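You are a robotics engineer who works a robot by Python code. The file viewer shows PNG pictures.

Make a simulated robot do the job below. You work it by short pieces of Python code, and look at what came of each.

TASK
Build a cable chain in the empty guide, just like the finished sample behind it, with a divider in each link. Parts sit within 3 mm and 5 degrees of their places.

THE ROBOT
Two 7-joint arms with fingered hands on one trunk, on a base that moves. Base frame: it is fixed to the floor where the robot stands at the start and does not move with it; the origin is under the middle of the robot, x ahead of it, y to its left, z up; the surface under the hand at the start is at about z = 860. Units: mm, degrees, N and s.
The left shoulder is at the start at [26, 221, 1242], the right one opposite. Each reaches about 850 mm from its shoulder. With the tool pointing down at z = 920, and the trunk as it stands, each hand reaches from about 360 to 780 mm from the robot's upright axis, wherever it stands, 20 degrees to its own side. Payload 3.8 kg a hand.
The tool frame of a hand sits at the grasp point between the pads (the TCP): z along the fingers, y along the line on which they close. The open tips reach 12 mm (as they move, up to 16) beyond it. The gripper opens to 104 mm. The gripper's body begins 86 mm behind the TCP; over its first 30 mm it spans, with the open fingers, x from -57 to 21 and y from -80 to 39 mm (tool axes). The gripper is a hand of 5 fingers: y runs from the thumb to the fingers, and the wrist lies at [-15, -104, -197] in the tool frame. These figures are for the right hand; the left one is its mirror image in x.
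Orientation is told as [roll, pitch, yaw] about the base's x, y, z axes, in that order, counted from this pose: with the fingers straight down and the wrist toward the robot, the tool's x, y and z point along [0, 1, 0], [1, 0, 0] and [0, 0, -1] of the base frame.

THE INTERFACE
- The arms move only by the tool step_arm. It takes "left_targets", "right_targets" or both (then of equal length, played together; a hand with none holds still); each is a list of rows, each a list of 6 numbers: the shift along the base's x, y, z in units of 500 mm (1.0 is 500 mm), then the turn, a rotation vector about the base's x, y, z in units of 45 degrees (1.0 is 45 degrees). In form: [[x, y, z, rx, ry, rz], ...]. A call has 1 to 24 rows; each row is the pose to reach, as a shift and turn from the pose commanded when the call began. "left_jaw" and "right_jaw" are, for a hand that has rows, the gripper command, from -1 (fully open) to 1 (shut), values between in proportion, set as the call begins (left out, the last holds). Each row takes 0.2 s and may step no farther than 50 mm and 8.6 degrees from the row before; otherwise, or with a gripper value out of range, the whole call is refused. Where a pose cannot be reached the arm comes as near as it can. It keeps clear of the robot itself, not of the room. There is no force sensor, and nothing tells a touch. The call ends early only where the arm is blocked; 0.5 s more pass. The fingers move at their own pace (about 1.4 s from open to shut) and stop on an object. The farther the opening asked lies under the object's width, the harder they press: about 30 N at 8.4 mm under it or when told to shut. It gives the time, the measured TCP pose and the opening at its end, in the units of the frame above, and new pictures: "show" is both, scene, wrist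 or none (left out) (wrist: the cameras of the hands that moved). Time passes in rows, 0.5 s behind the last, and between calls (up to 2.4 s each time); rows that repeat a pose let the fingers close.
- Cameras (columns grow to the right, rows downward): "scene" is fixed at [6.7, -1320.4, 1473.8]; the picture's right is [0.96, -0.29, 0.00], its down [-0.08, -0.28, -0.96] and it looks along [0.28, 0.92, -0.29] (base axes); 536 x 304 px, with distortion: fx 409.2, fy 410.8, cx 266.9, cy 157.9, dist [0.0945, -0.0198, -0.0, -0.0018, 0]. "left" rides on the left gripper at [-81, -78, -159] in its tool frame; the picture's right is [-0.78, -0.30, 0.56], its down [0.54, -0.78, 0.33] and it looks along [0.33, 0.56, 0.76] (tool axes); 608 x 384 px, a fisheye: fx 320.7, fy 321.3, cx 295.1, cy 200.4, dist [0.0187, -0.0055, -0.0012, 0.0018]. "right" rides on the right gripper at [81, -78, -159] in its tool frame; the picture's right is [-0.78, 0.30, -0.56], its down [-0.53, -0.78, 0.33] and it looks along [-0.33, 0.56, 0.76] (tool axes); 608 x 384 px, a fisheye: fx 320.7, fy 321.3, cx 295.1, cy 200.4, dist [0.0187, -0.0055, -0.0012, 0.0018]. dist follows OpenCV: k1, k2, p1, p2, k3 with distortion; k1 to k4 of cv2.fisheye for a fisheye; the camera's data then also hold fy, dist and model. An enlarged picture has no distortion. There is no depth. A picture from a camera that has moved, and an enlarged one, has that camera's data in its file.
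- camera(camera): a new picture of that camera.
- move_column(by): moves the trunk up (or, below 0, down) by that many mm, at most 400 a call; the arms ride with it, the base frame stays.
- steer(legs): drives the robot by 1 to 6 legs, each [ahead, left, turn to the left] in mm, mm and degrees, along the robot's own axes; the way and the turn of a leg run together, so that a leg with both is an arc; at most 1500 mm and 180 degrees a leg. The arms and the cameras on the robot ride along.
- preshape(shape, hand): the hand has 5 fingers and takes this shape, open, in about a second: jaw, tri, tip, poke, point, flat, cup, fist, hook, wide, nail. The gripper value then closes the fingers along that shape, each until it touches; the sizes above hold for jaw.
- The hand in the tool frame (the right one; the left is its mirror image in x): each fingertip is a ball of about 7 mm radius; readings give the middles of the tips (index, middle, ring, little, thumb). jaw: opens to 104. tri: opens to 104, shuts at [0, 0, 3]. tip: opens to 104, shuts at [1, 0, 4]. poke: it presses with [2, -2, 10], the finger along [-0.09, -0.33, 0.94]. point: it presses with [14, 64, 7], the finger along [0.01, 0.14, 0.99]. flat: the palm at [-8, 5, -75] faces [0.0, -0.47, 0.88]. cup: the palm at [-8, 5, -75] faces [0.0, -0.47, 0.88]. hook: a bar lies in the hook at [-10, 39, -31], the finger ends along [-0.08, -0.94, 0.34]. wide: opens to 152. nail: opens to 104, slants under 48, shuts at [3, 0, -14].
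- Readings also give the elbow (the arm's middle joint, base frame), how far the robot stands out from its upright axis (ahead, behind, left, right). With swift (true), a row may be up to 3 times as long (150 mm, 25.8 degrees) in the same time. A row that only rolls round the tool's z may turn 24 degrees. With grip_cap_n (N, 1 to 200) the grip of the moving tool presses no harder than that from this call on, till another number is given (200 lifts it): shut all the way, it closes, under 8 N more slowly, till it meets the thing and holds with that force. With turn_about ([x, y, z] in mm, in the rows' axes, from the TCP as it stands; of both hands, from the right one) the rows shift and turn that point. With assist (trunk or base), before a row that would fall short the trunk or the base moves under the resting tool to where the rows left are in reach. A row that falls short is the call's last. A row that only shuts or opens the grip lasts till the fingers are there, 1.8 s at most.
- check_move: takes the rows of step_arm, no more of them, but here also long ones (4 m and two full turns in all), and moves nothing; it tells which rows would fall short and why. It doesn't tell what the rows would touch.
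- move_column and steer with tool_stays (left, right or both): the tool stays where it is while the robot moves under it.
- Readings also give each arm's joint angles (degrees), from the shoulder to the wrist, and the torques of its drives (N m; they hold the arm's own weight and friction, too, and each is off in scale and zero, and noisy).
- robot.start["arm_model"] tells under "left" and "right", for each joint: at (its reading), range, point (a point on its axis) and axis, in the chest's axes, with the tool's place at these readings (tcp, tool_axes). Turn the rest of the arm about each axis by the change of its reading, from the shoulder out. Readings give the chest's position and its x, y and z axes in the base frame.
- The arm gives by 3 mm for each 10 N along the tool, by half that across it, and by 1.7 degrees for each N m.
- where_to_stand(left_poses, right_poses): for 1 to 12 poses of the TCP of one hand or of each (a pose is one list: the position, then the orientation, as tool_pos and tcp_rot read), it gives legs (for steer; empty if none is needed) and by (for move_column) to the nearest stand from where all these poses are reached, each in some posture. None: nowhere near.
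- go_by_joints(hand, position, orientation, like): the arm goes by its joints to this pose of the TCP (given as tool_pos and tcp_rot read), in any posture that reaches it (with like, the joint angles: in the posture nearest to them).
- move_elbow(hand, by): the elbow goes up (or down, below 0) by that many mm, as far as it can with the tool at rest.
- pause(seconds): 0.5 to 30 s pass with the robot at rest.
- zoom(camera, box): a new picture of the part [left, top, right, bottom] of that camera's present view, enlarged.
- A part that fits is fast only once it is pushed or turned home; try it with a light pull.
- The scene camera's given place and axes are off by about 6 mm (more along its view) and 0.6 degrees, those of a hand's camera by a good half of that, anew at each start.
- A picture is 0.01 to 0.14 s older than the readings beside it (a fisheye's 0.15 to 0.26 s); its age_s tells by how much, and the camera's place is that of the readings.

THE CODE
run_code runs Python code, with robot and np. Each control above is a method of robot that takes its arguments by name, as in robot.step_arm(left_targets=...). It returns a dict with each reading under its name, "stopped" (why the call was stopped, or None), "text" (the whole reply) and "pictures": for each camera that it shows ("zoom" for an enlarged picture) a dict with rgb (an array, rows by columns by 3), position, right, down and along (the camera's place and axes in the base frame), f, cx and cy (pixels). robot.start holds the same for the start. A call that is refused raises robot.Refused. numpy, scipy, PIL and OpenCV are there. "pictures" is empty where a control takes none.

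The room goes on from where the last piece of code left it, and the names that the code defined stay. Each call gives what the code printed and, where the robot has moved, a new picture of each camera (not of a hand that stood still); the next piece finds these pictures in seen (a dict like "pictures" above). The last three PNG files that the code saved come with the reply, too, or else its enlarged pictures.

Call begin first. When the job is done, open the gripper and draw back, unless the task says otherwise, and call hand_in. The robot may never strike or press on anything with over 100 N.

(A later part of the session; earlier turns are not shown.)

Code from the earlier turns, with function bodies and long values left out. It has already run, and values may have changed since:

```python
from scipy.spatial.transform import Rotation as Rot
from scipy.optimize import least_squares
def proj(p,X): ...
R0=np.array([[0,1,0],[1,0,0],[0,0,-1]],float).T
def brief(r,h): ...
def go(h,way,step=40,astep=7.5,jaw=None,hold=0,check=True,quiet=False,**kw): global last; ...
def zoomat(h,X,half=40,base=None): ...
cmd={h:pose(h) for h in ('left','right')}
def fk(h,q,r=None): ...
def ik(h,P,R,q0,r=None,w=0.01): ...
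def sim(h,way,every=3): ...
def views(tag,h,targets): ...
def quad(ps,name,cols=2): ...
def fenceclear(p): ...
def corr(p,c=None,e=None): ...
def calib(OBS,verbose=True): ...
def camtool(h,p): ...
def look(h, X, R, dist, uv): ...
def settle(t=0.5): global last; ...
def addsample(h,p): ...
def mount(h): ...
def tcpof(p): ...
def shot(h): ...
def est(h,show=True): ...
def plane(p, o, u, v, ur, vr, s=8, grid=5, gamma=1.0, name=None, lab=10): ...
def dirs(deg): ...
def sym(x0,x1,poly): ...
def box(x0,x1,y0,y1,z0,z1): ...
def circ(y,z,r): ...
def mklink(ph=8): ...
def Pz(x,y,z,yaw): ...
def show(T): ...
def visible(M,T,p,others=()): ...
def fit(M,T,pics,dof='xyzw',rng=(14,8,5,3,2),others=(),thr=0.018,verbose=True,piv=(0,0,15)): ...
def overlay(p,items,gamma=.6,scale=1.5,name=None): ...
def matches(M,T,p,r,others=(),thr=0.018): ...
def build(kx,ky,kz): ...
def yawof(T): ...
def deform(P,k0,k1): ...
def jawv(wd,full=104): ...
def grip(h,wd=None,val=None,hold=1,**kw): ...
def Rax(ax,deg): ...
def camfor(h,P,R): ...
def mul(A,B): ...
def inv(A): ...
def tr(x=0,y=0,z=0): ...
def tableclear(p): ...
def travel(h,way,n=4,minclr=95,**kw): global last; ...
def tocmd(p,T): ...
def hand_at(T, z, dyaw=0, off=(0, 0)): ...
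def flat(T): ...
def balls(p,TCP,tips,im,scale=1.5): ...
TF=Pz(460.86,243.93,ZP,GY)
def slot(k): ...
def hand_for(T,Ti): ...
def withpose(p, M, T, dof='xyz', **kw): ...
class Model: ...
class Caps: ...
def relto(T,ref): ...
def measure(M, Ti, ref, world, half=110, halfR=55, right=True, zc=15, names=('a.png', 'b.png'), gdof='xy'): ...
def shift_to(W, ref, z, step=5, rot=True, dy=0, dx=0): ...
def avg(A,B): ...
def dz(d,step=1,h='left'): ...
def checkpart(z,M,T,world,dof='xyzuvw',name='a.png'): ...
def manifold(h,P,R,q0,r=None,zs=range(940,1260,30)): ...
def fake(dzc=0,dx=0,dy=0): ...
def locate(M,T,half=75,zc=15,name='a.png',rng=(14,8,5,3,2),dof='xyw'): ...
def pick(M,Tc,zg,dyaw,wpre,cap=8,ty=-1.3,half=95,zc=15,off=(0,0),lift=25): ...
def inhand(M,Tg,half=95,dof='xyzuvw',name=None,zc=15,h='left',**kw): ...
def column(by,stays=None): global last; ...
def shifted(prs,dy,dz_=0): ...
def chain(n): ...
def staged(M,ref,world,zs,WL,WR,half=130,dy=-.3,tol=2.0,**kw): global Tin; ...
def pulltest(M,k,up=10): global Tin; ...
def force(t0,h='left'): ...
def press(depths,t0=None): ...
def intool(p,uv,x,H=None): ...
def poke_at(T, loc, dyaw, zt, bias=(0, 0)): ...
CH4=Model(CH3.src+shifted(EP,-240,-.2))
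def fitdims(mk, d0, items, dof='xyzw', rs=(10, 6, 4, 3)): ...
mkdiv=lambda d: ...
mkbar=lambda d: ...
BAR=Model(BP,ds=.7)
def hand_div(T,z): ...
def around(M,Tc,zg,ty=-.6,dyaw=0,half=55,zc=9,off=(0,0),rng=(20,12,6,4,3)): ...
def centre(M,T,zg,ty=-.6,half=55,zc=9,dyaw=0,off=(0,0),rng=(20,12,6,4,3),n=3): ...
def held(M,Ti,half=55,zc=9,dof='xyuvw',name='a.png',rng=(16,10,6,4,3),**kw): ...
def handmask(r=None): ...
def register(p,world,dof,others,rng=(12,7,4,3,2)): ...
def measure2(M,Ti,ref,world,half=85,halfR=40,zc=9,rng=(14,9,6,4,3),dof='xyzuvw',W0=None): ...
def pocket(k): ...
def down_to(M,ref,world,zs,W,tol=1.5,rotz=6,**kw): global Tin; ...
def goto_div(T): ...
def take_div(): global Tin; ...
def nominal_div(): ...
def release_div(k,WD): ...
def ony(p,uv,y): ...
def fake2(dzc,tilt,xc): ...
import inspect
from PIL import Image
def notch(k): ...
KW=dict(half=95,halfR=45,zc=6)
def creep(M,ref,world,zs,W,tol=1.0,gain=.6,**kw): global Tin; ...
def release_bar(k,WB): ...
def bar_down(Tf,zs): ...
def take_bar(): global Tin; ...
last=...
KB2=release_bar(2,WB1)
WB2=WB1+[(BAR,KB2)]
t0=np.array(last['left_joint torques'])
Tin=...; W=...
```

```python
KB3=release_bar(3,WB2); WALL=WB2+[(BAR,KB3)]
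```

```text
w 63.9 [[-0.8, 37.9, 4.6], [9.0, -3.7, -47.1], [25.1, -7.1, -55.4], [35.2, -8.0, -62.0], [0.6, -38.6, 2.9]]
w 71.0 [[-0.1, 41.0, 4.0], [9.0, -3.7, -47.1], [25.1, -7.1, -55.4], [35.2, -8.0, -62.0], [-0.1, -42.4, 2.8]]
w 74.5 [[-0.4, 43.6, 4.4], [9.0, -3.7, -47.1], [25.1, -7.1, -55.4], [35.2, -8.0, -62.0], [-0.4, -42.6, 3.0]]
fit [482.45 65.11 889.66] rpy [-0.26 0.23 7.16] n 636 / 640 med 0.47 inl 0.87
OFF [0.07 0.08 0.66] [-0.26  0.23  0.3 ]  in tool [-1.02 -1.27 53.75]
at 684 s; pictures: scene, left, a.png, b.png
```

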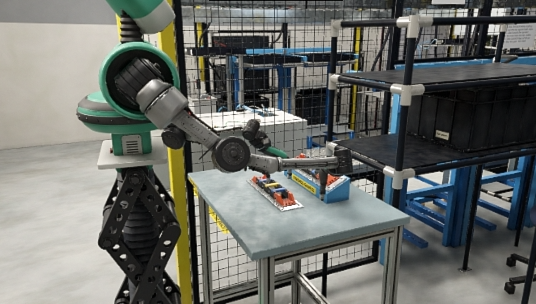

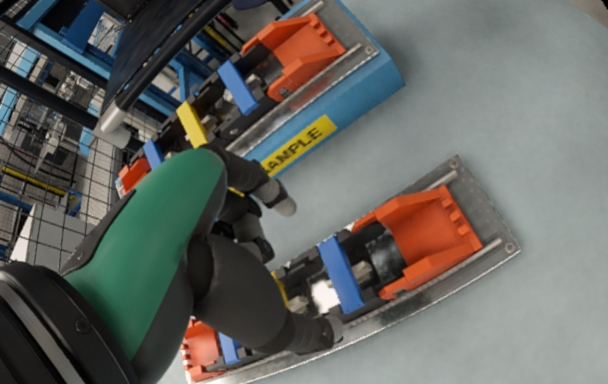

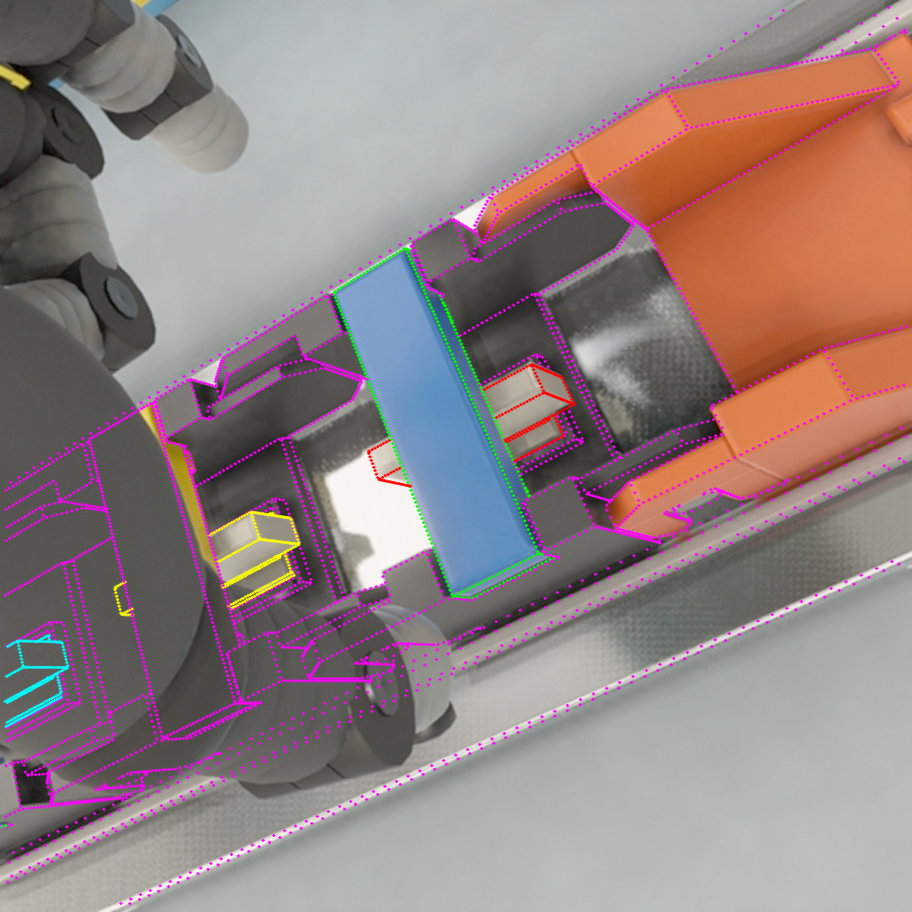

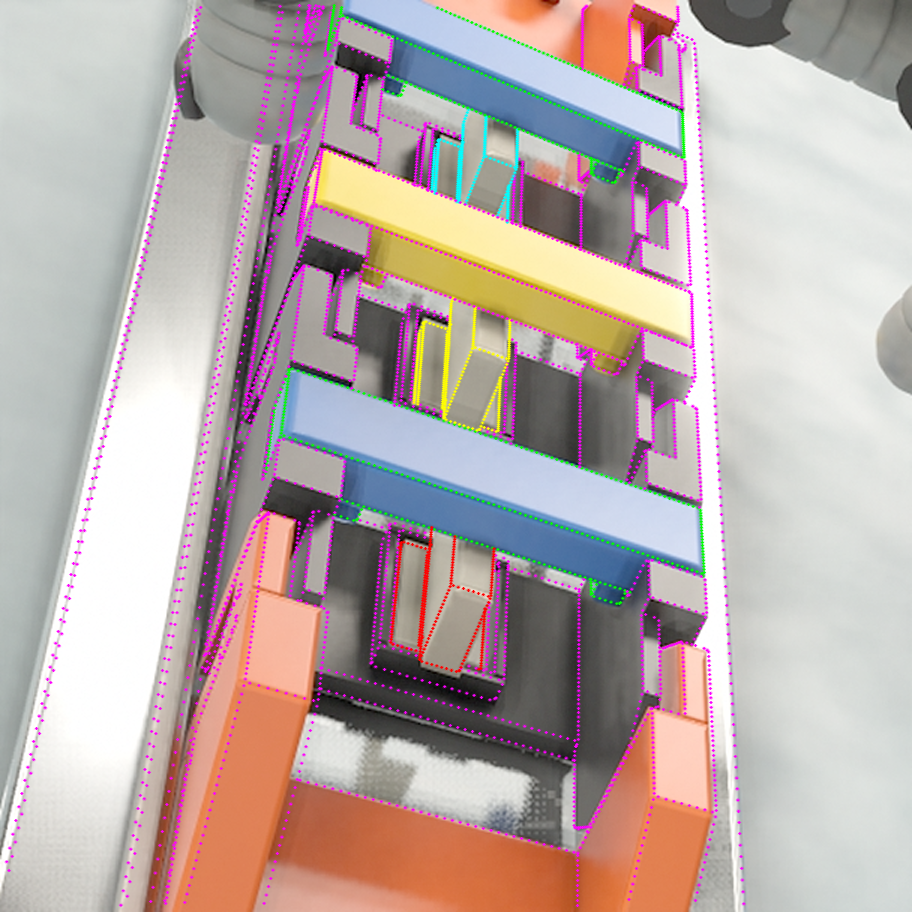

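```python
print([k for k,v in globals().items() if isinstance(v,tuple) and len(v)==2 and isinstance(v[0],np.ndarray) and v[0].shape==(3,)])
travel('left',[(np.array([465,175,1010.]),[0,0,7])],n=3,step=25)
b=shot('left'); Image.fromarray(b['rgb']).resize((1216,768),Image.LANCZOS).save('a.png')
for h in ('left','right'):
    b=shot(h)
    print(h,proj(b,np.array([[640,150,960.]])))
```

```text
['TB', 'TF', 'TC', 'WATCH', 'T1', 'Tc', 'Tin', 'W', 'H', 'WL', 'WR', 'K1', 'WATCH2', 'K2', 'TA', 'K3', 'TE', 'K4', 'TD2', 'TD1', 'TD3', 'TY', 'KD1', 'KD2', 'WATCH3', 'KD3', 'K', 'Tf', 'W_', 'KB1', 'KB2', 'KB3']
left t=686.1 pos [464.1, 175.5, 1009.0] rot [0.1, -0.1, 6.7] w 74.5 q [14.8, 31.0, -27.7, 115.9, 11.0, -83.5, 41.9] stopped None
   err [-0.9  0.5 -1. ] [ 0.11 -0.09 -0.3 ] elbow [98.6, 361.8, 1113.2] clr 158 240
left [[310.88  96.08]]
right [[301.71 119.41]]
at 686 s; pictures: scene, left, a.png
```

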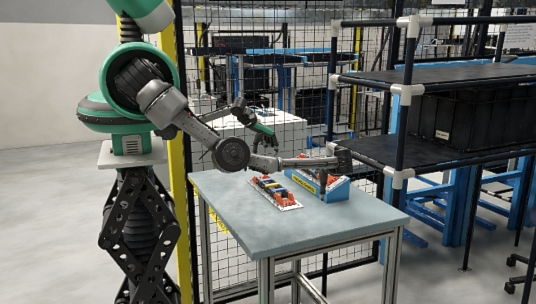

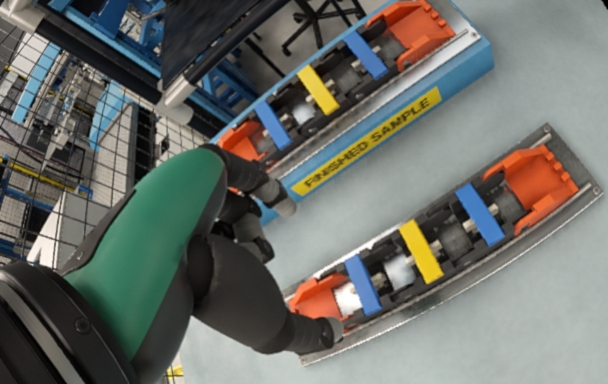

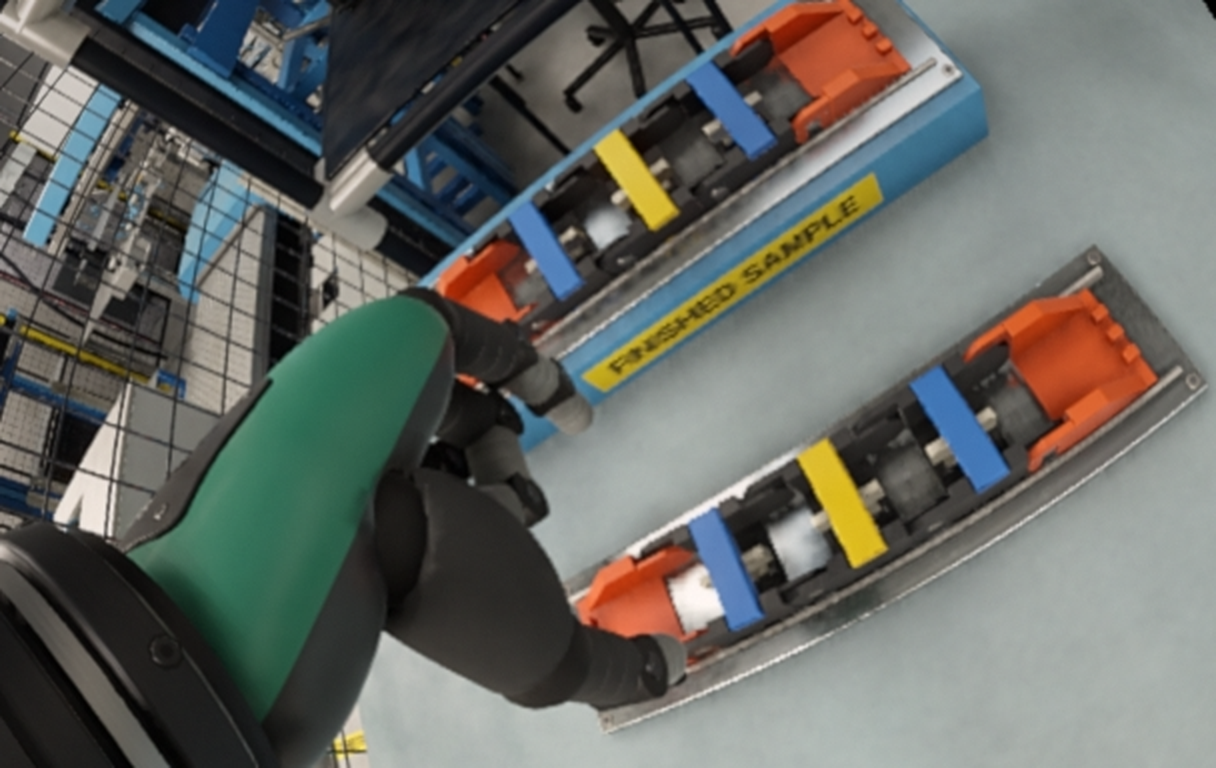

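```python
bl=shot('left'); br=shot('right')
L=[(273,125),(318,90),(366,54)]; Rr=[(291,108),(301,128),(313,151)]
def res(x):
    T=(x[:3],Rot.from_rotvec(x[3:],degrees=True).as_matrix()@TF[1]); D=mul(T,inv(TF))
    X=np.array([mul(D,mul(notch(k),tr(0,0,10)))[0] for k in (1,2,3)])
    E=np.array([mul(D,mul(notch(2),tr(s,0,10)))[0] for s in (28,-28)])
    return np.r_[(proj(bl,X)-L).ravel(),(proj(br,X)-Rr).ravel(),(proj(bl,E)-[(304,69),(331,107)]).ravel(),(proj(br,E)-[(320,126),(283,126)]).ravel()*.5]
s=least_squares(res,np.r_[640,260,940,0,-15,0.]); print(s.x,s.fun.round(1))
TS=(s.x[:3],Rot.from_rotvec(s.x[3:],degrees=True).as_matrix()@TF[1]); DS=mul(TS,inv(TF))
mid=mul(DS,notch(2))[0]
zl=zoomat('left',mid,100,bl); zr=zoomat('right',mid,50,br)
oth=[(m_,mul(DS,t_)) for m_,t_ in WALL[1:]]
TS=fit(CH4,TS,[zl,zr],'xyzuvw',others=oth,rng=(20,12,8,5,3),piv=(0,-120,15)); DS=mul(TS,inv(TF))
WS=[(m_,mul(DS,t_)) for m_,t_ in WALL]
overlay(zl,WS,name='a.png'); overlay(zr,WS,name='b.png')
```

```text
[643.   261.82 928.04   2.37 -21.24  -0.3 ] [ 1.  -0.1  0.7  0.2 -0.1  1.4  3.4 -1.3  3.5 -1.9  3.7 -1.   1.2  2.4  2.   3.6  1.1  0.6  1.6 -0.5]
fit [645.27 265.86 927.93] rpy [-0.03 -19.82 6.53] n 4989 / 7066 med 1.15 inl 0.61
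at 686 s; pictures: a.png, b.png
```

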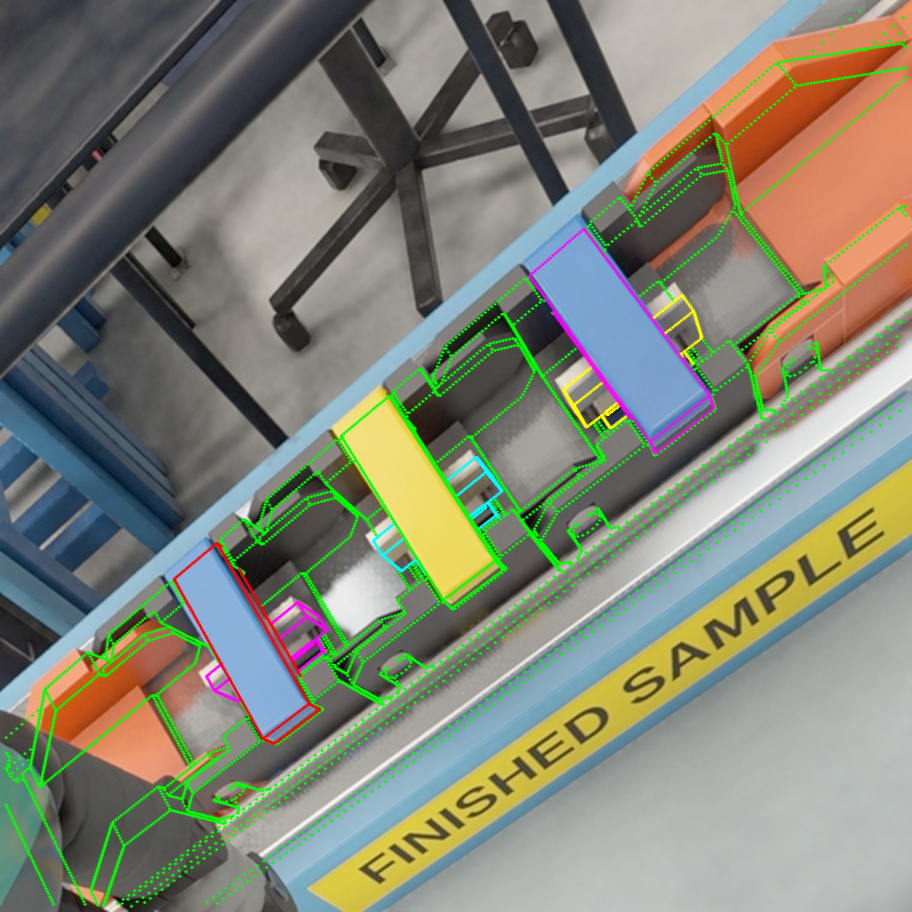

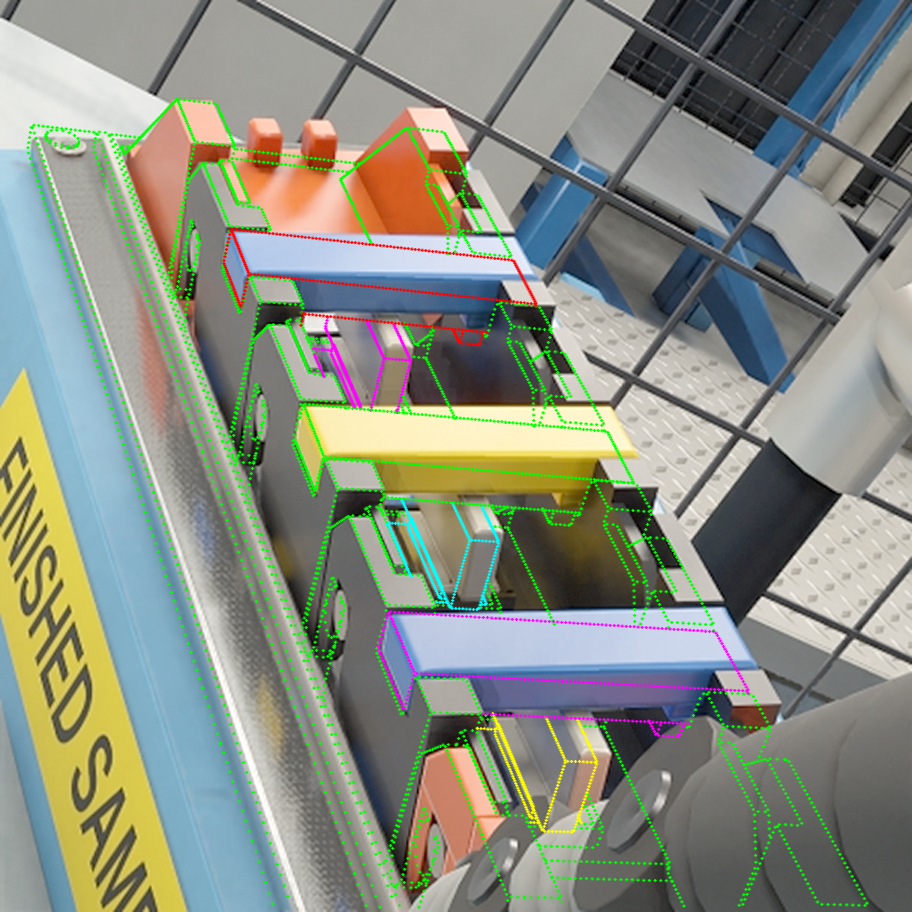

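```python
piv=np.array([-28,0,31.])
T_=mul(TS,mul(tr(*piv),mul((np.zeros(3),Rax([0,1,0],-5)),tr(*-piv))))
TS=fit(CH4,T_,[zl,zr],'xyzuvw',others=[(m_,mul(mul(T_,inv(TF)),t_)) for m_,t_ in WALL[1:]],rng=(12,8,6,4,3,2),piv=(0,-120,15)); DS=mul(TS,inv(TF))
WS=[(m_,mul(DS,t_)) for m_,t_ in WALL]
# register each picture on its own, then fit each small part
ql,_=register(zl,WS,'xz',[]); qr,_=register(zr,WS,'xz',[])
refs=[pocket(1),pocket(2),pocket(3),notch(1),notch(2),notch(3)]
for i,rf in enumerate(refs):
    M_,T_=WS[i+1]; T2=fit(M_,T_,[ql,qr],'xyz',others=WS[:i+1]+WS[i+2:],rng=(6,4,3,2),verbose=False,piv=(0,0,6))
    print('sample',i,relto(mul(inv(DS),T2),rf)[0],' mine',relto(WALL[i+1][1],rf)[0])
overlay(ql,WS,name='a.png'); overlay(qr,WS,name='b.png')
```

```text
fit [646.34 265.85 930.77] rpy [-0.51 -25.34 7.06] n 6309 / 7640 med 0.90 inl 0.74
sample 0 [-0.02  0.03  1.35]  mine [0.46 0.36 0.24]
sample 1 [ 0.03 -0.15  0.42]  mine [ 0.26 -0.38  0.83]
sample 2 [ 0.42  0.09 -0.85]  mine [-0.51 -0.42  0.8 ]
sample 3 [0.08 0.27 0.92]  mine [0.08 0.45 0.88]
sample 4 [-0.05  0.14  0.49]  mine [0.21 0.36 0.6 ]
sample 5 [-0.26 -0.04  0.14]  mine [0.07 0.08 0.66]
at 686 s; pictures: a.png, b.png
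```

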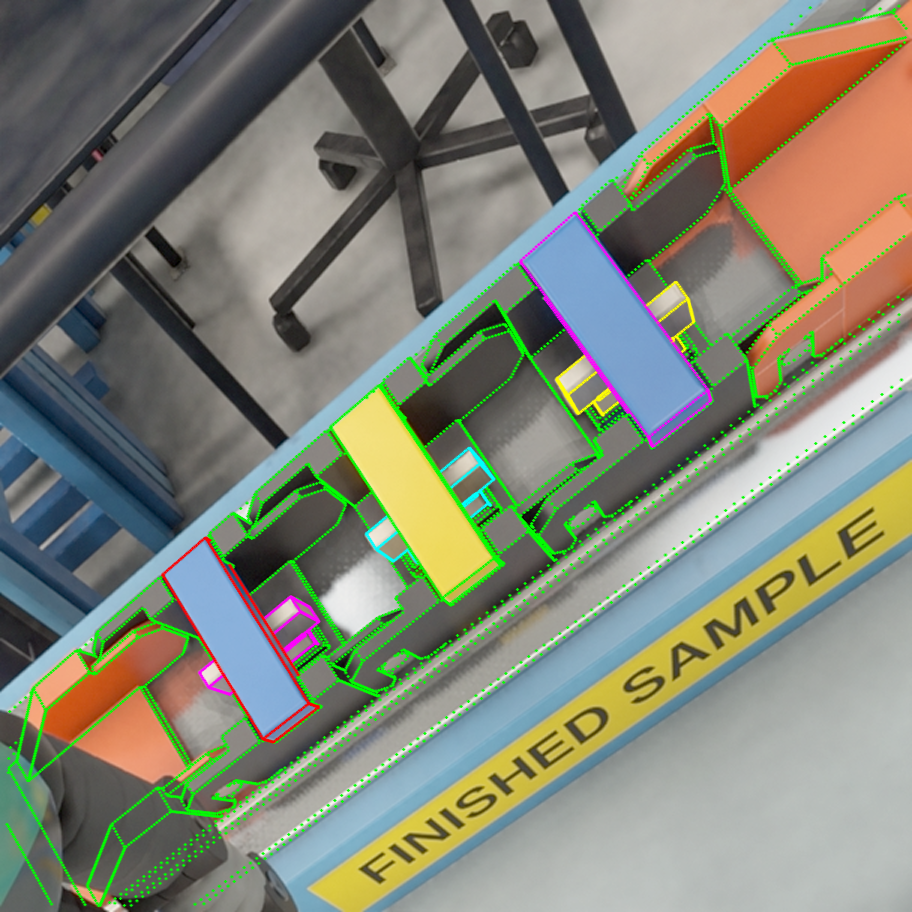

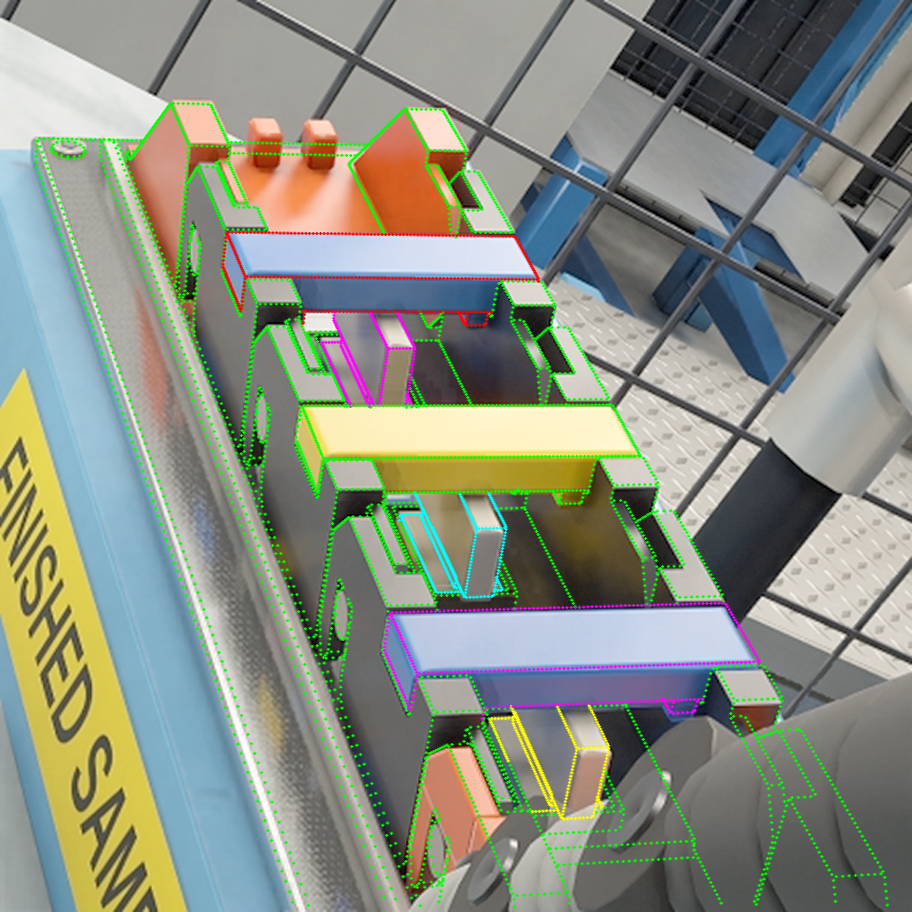

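```python
last=robot.preshape(shape='poke',hand='left'); settle(); print(last['left_fingertips'],last['left_gripper_width'])
H=poke_at(KB3,(0,0),0,10.1+25); H2=poke_at(KB3,(0,0),0,10.1+4)
travel('left',[H],n=3,step=25); travel('left',[H2],step=7)
print(last['left_fingertips'])
def lookat(X,half=60,halfR=35):
    zl=zoomat('left',X,half); zr=zoomat('right',X,halfR)
    Image.fromarray(zl['rgb']).save('a.png'); Image.fromarray(zr['rgb']).save('b.png')
lookat(mul(KB3,tr(0,0,12))[0])
```

```text
[[-1.6, 0.7, 3.0], [9.6, -4.2, -47.7], [25.6, -6.1, -55.0], [36.4, -8.6, -61.6], [-5.6, -3.3, -41.1]] 0.1
left t=691.0 pos [481.5, 68.1, 933.7] rot [0.3, -0.1, 7.3] w 0.1 q [19.1, 15.1, -40.4, 97.4, -4.0, -77.3, 49.4] stopped None
   err [ 0.41  0.69 -0.56] [ 0.31 -0.06  0.14] elbow [126.6, 281.0, 1090.9] clr 239 213
left t=692.4 pos [481.5, 68.5, 912.9] rot [0.3, -0.1, 7.3] w 0.1 q [18.1, 14.8, -41.0, 94.7, -5.2, -74.0, 50.4] stopped None
   err [ 0.48  1.19 -0.36] [ 0.31 -0.06  0.14] elbow [122.5, 275.3, 1087.9] clr 245 212
[[-2.1, 0.6, 3.7], [9.6, -4.2, -47.7], [25.6, -6.1, -55.0], [36.4, -8.6, -61.6], [-5.6, -3.3, -41.1]]
at 692 s; pictures: scene, left, a.png, b.png
```

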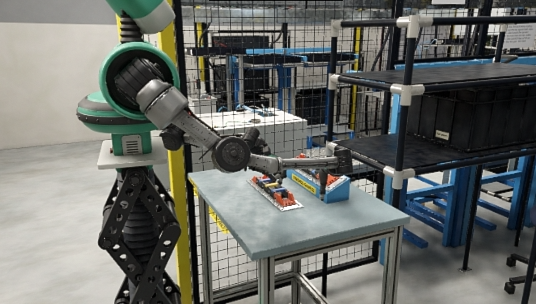

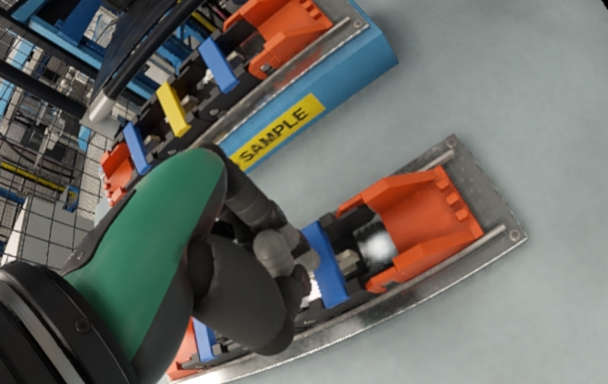

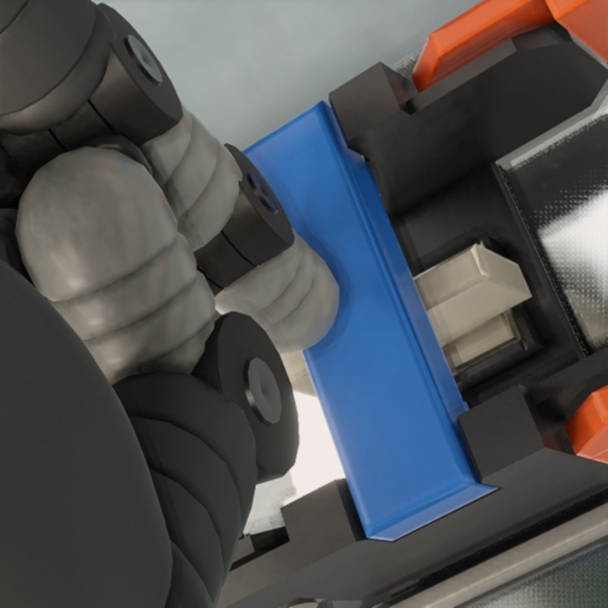

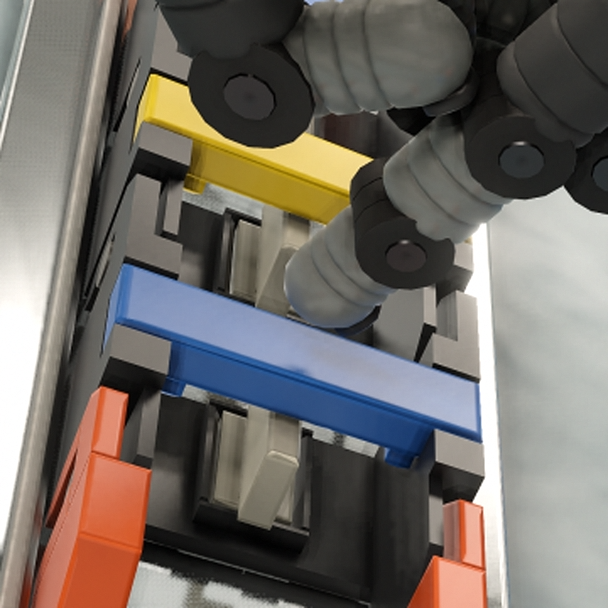

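```python
def softpress(Fmax=12,maxd=13):
    t0=np.array(last['left_joint torques']); tot=0
    while tot<maxd:
        d=2.5 if tot<2 else 1.3
        dz(-d,step=1.5); tot+=d; F=force(t0)
        print('down %.1f'%tot,'F',F.round(1),'z',last['left_tool_pos'][2],last['left_fingertips'][0])
        if np.linalg.norm(F)>Fmax: break
    return tot
P,R=cmd['left']; go('left',[(P+[0,-1,0],R)],quiet=True); settle()
tot=softpress()
lookat(mul(KB3,tr(0,0,12))[0])
dz(tot+3,step=3); dz(18,step=8)
```

```text
down 2.5 F [ 0.   0.3 -0.2] z 911.3 [-2.1, 0.6, 3.7]
down 3.8 F [ 0.1  0.1 -0. ] z 910.1 [-2.1, 0.6, 3.7]
down 5.1 F [0.1 0.2 0.1] z 908.6 [-3.1, -1.0, 2.2]
down 6.4 F [-0.5  0.2  3.7] z 908.8 [-2.2, -1.2, 3.7]
down 7.7 F [ 0.3 -1.   5.7] z 909.1 [-1.9, 1.5, 3.1]
down 9.0 F [ 0.3 -0.1  7.5] z 907.1 [-2.1, -0.9, 2.7]
down 10.3 F [-0.6 -0.6  8.6] z 909.6 [-2.0, -0.1, 1.7]
down 11.6 F [-1.8 -0.5 11.3] z 909.7 [-2.0, -0.1, 1.7]
down 12.9 F [-2.   0.8 14.2] z 909.9 [-2.0, -0.1, 1.7]
at 707 s; pictures: scene, left, a.png, b.png
```

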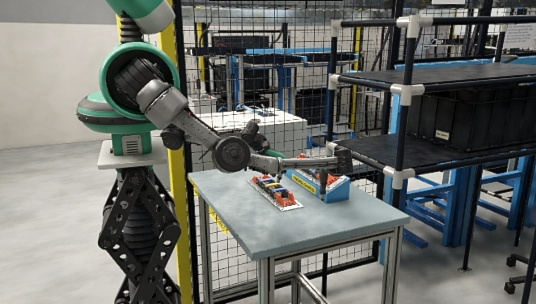

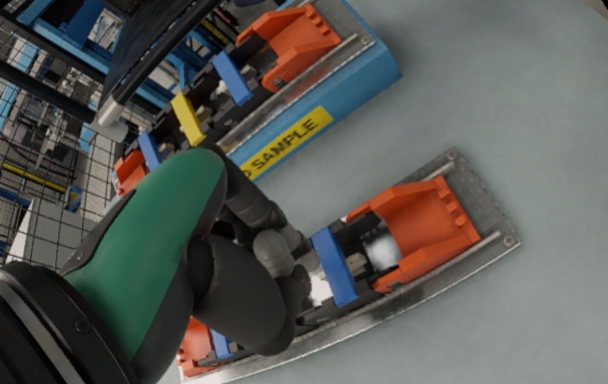

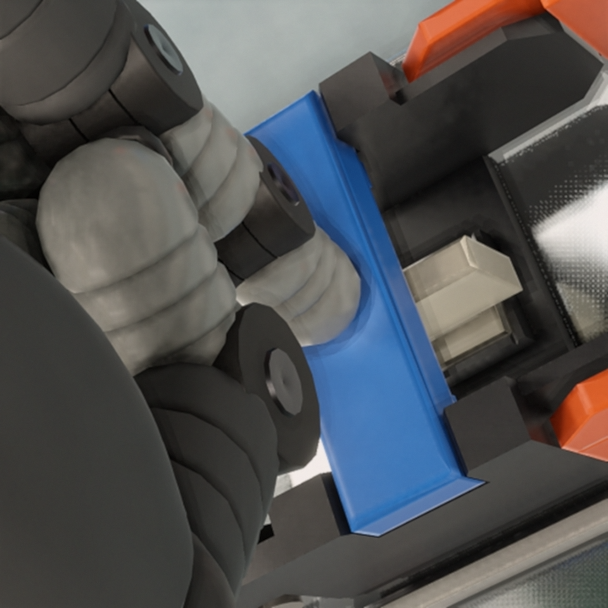

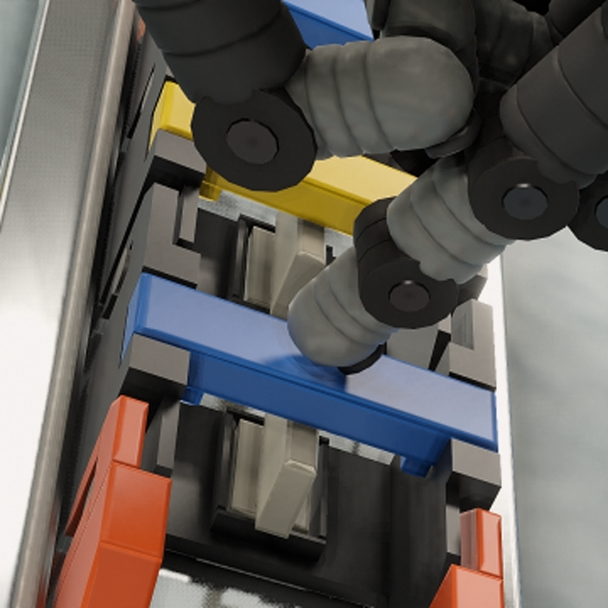

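```python
K_=measure2(BAR,Tin,notch(3),WB2,W0=KB3,**KW)[1]
H=poke_at(KB2,(0,0),0,10.1+22,bias=(0,-.7)); H2=poke_at(KB2,(0,0),0,10.1+4,bias=(0,-.7))
travel('left',[H],n=3,step=20); travel('left',[H2],step=7)
tot=softpress()
zl=zoomat('left',mul(KB2,tr(0,0,12))[0],60); Image.fromarray(zl['rgb']).save('c.png')
dz(tot+3,step=3); dz(18,step=8)
```

```text
fit [482.99 64.97 888.68] rpy [-4.32 0.58 7.66] n 520 / 525 med 0.40 inl 0.94
OFF [ 0.59 -0.12 -0.32] [-4.32  0.55  0.82]  in tool [-2.26  3.78 45.83]
left t=708.5 pos [473.2, 123.7, 931.0] rot [0.3, -0.2, 6.7] w 0.1 q [14.6, 23.5, -36.1, 103.4, 1.0, -74.4, 46.9] stopped None
   err [-0.93 -2.09 -0.18] [ 0.32 -0.16  0.11] elbow [100.5, 322.6, 1094.5] clr 197 225
left t=709.9 pos [473.0, 126.3, 913.5] rot [0.3, -0.2, 6.7] w 0.1 q [14.0, 23.1, -36.5, 100.8, 0.1, -71.5, 47.3] stopped None
   err [-1.06  0.15  0.32] [ 0.32 -0.16  0.11] elbow [99.3, 319.2, 1094.9] clr 201 226
down 2.5 F [-0.   0.3 -0.1] z 911.2 [-2.0, -0.1, 1.7]
down 3.8 F [ 0.1  0.3 -0.2] z 909.9 [-2.0, -0.1, 1.7]
down 5.1 F [ 0.5 -0.5  1. ] z 908.7 [-2.0, -0.1, 1.7]
down 6.4 F [ 0.5 -0.   4.6] z 908.7 [-2.0, -0.1, 1.7]
down 7.7 F [ 0.8 -0.6  6. ] z 907.9 [-2.0, -0.1, 1.7]
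down 9.0 F [-0.2  0.9  2.9] z 905.3 [-4.7, -9.8, -1.7]
down 10.3 F [-0.7  0.9  5.6] z 905.1 [-4.7, -9.8, -1.7]
down 11.6 F [-0.2  1.   6.5] z 904.8 [-3.3, -9.3, -2.4]
down 12.9 F [-0.3  2.6  8.4] z 904.7 [-3.3, -9.3, -2.4]
down 14.2 F [-0.4  2.2  9.5] z 905.0 [-3.4, -9.8, -2.0]
at 724 s; pictures: scene, left, a.png, b.png, c.png
```

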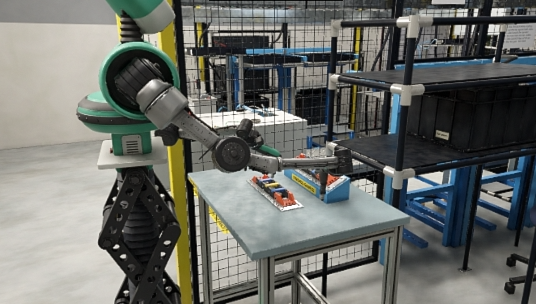

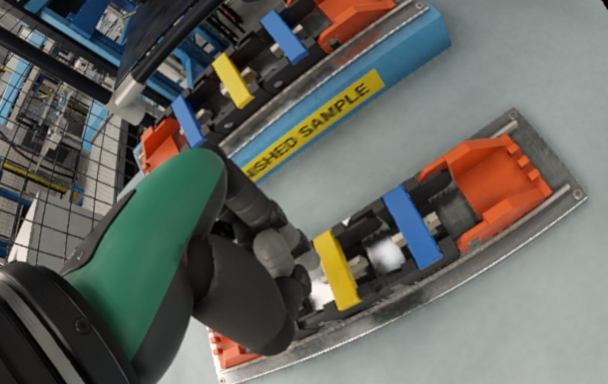

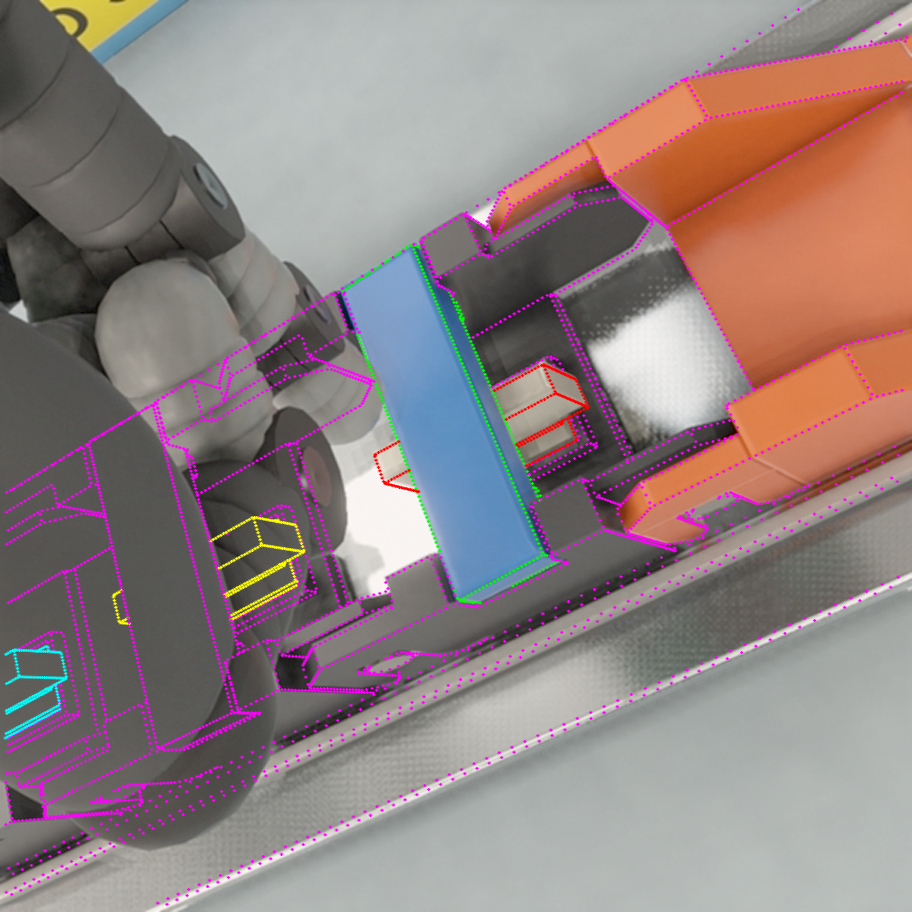

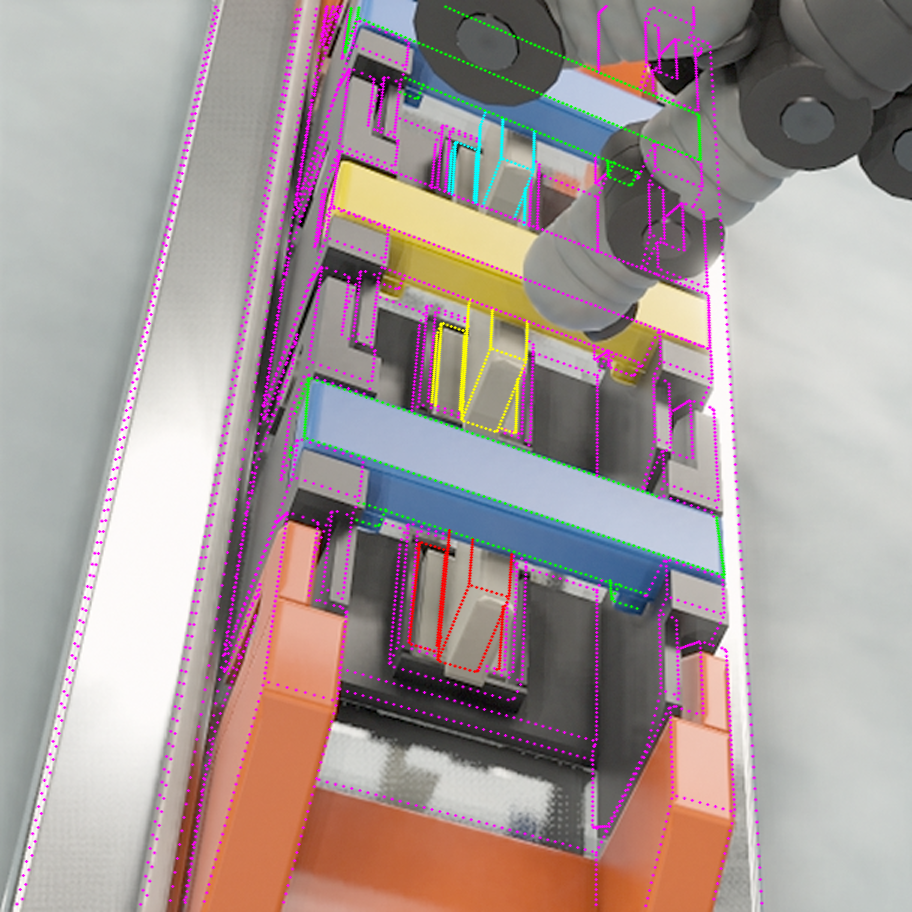

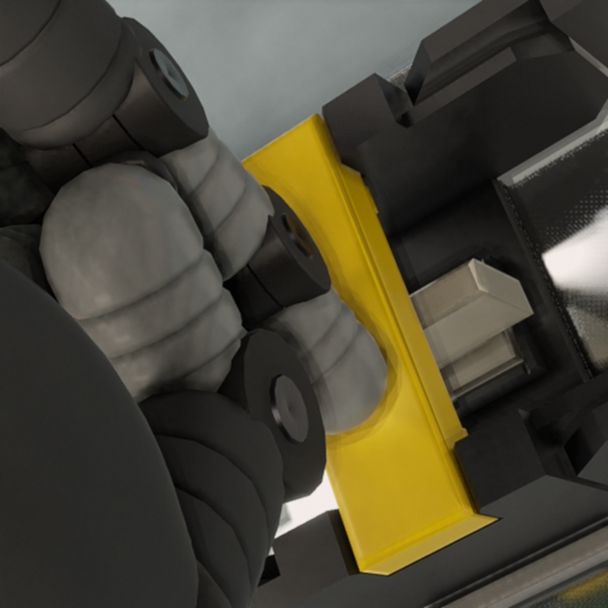

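```python
travel('left',[(np.array([465,165,965.]),[0,0,7])],n=3,step=25)
def survey(ks=(1,2,3),half=110,halfR=38,save=True):
    b=shot('left'); mid=notch(2)[0]
    zl=zoomat('left',mid,half,b); zr=zoomat('right',mid+[0,-12,0],halfR)
    Image.fromarray(zr['rgb']).save('c.png')
    hm=(handmask(),tcpof(b)); qs=[]
    for z_ in (zl,zr):
        Tg=fit(CH4,TF,[z_],'xyzuvw' if z_ is zl else 'xzuvw',others=[hm]+WALL[1:],rng=(12,7,4,3,2),piv=(0,-120,15)); D=mul(TF,inv(Tg))
        q=dict(corr(z_)); q['position']=D[0]+D[1]@q['position']
        for k in ('right','down','along'): q[k]=D[1]@q[k]
        qs.append(q)
    refs=[pocket(1),pocket(2),pocket(3),notch(1),notch(2),notch(3)]; out=[]
    for i,rf in enumerate(refs):
        M_=WALL[i+1][0]; T2=fit(M_,mul(rf,tr(0,0,.5)),qs,'xyzuvw' if i>2 else 'xyzw',others=[hm]+WALL[:i+1]+WALL[i+2:],rng=(5,4,3,2),verbose=False,piv=(0,0,6))
        print(['div','bar'][i//3],i%3+1,*relto(T2,rf)); out.append((M_,T2))
    overlay(qs[0],WALL[:1]+out,name='a.png'); overlay(qs[1],WALL[:1]+out,name='b.png')
    return qs,out
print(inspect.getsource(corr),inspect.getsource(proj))
qs,out=survey()
```

```text
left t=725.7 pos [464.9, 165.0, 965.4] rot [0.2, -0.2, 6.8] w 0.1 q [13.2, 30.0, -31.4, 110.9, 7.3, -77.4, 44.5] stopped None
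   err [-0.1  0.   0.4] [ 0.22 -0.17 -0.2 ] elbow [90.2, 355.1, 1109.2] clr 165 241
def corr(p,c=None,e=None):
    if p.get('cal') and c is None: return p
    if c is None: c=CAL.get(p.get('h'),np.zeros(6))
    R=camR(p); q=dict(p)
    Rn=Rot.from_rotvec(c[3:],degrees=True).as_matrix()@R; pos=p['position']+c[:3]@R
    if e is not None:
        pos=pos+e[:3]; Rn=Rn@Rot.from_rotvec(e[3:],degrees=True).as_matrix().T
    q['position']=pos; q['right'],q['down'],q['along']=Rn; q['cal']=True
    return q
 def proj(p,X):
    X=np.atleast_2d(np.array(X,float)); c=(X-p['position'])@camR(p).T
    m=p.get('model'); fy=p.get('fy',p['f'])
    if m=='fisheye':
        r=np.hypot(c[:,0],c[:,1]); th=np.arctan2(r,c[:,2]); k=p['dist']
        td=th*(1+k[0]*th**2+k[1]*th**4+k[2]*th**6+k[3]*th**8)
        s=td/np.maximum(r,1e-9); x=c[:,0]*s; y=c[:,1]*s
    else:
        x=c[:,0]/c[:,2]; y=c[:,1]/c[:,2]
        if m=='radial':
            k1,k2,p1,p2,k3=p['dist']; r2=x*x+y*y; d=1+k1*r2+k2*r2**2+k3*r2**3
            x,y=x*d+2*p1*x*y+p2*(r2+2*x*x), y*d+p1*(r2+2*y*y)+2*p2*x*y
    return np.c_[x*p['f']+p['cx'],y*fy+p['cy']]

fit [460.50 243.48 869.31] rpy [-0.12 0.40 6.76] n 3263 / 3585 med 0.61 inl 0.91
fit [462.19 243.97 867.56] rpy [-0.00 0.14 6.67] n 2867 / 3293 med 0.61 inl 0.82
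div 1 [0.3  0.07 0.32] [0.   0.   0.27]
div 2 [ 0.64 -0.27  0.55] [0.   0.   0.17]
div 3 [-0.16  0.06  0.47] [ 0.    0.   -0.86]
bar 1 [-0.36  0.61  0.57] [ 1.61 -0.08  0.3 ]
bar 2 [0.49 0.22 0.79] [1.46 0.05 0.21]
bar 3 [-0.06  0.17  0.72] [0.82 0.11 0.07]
at 726 s; pictures: scene, left, c.png, a.png, b.png
```

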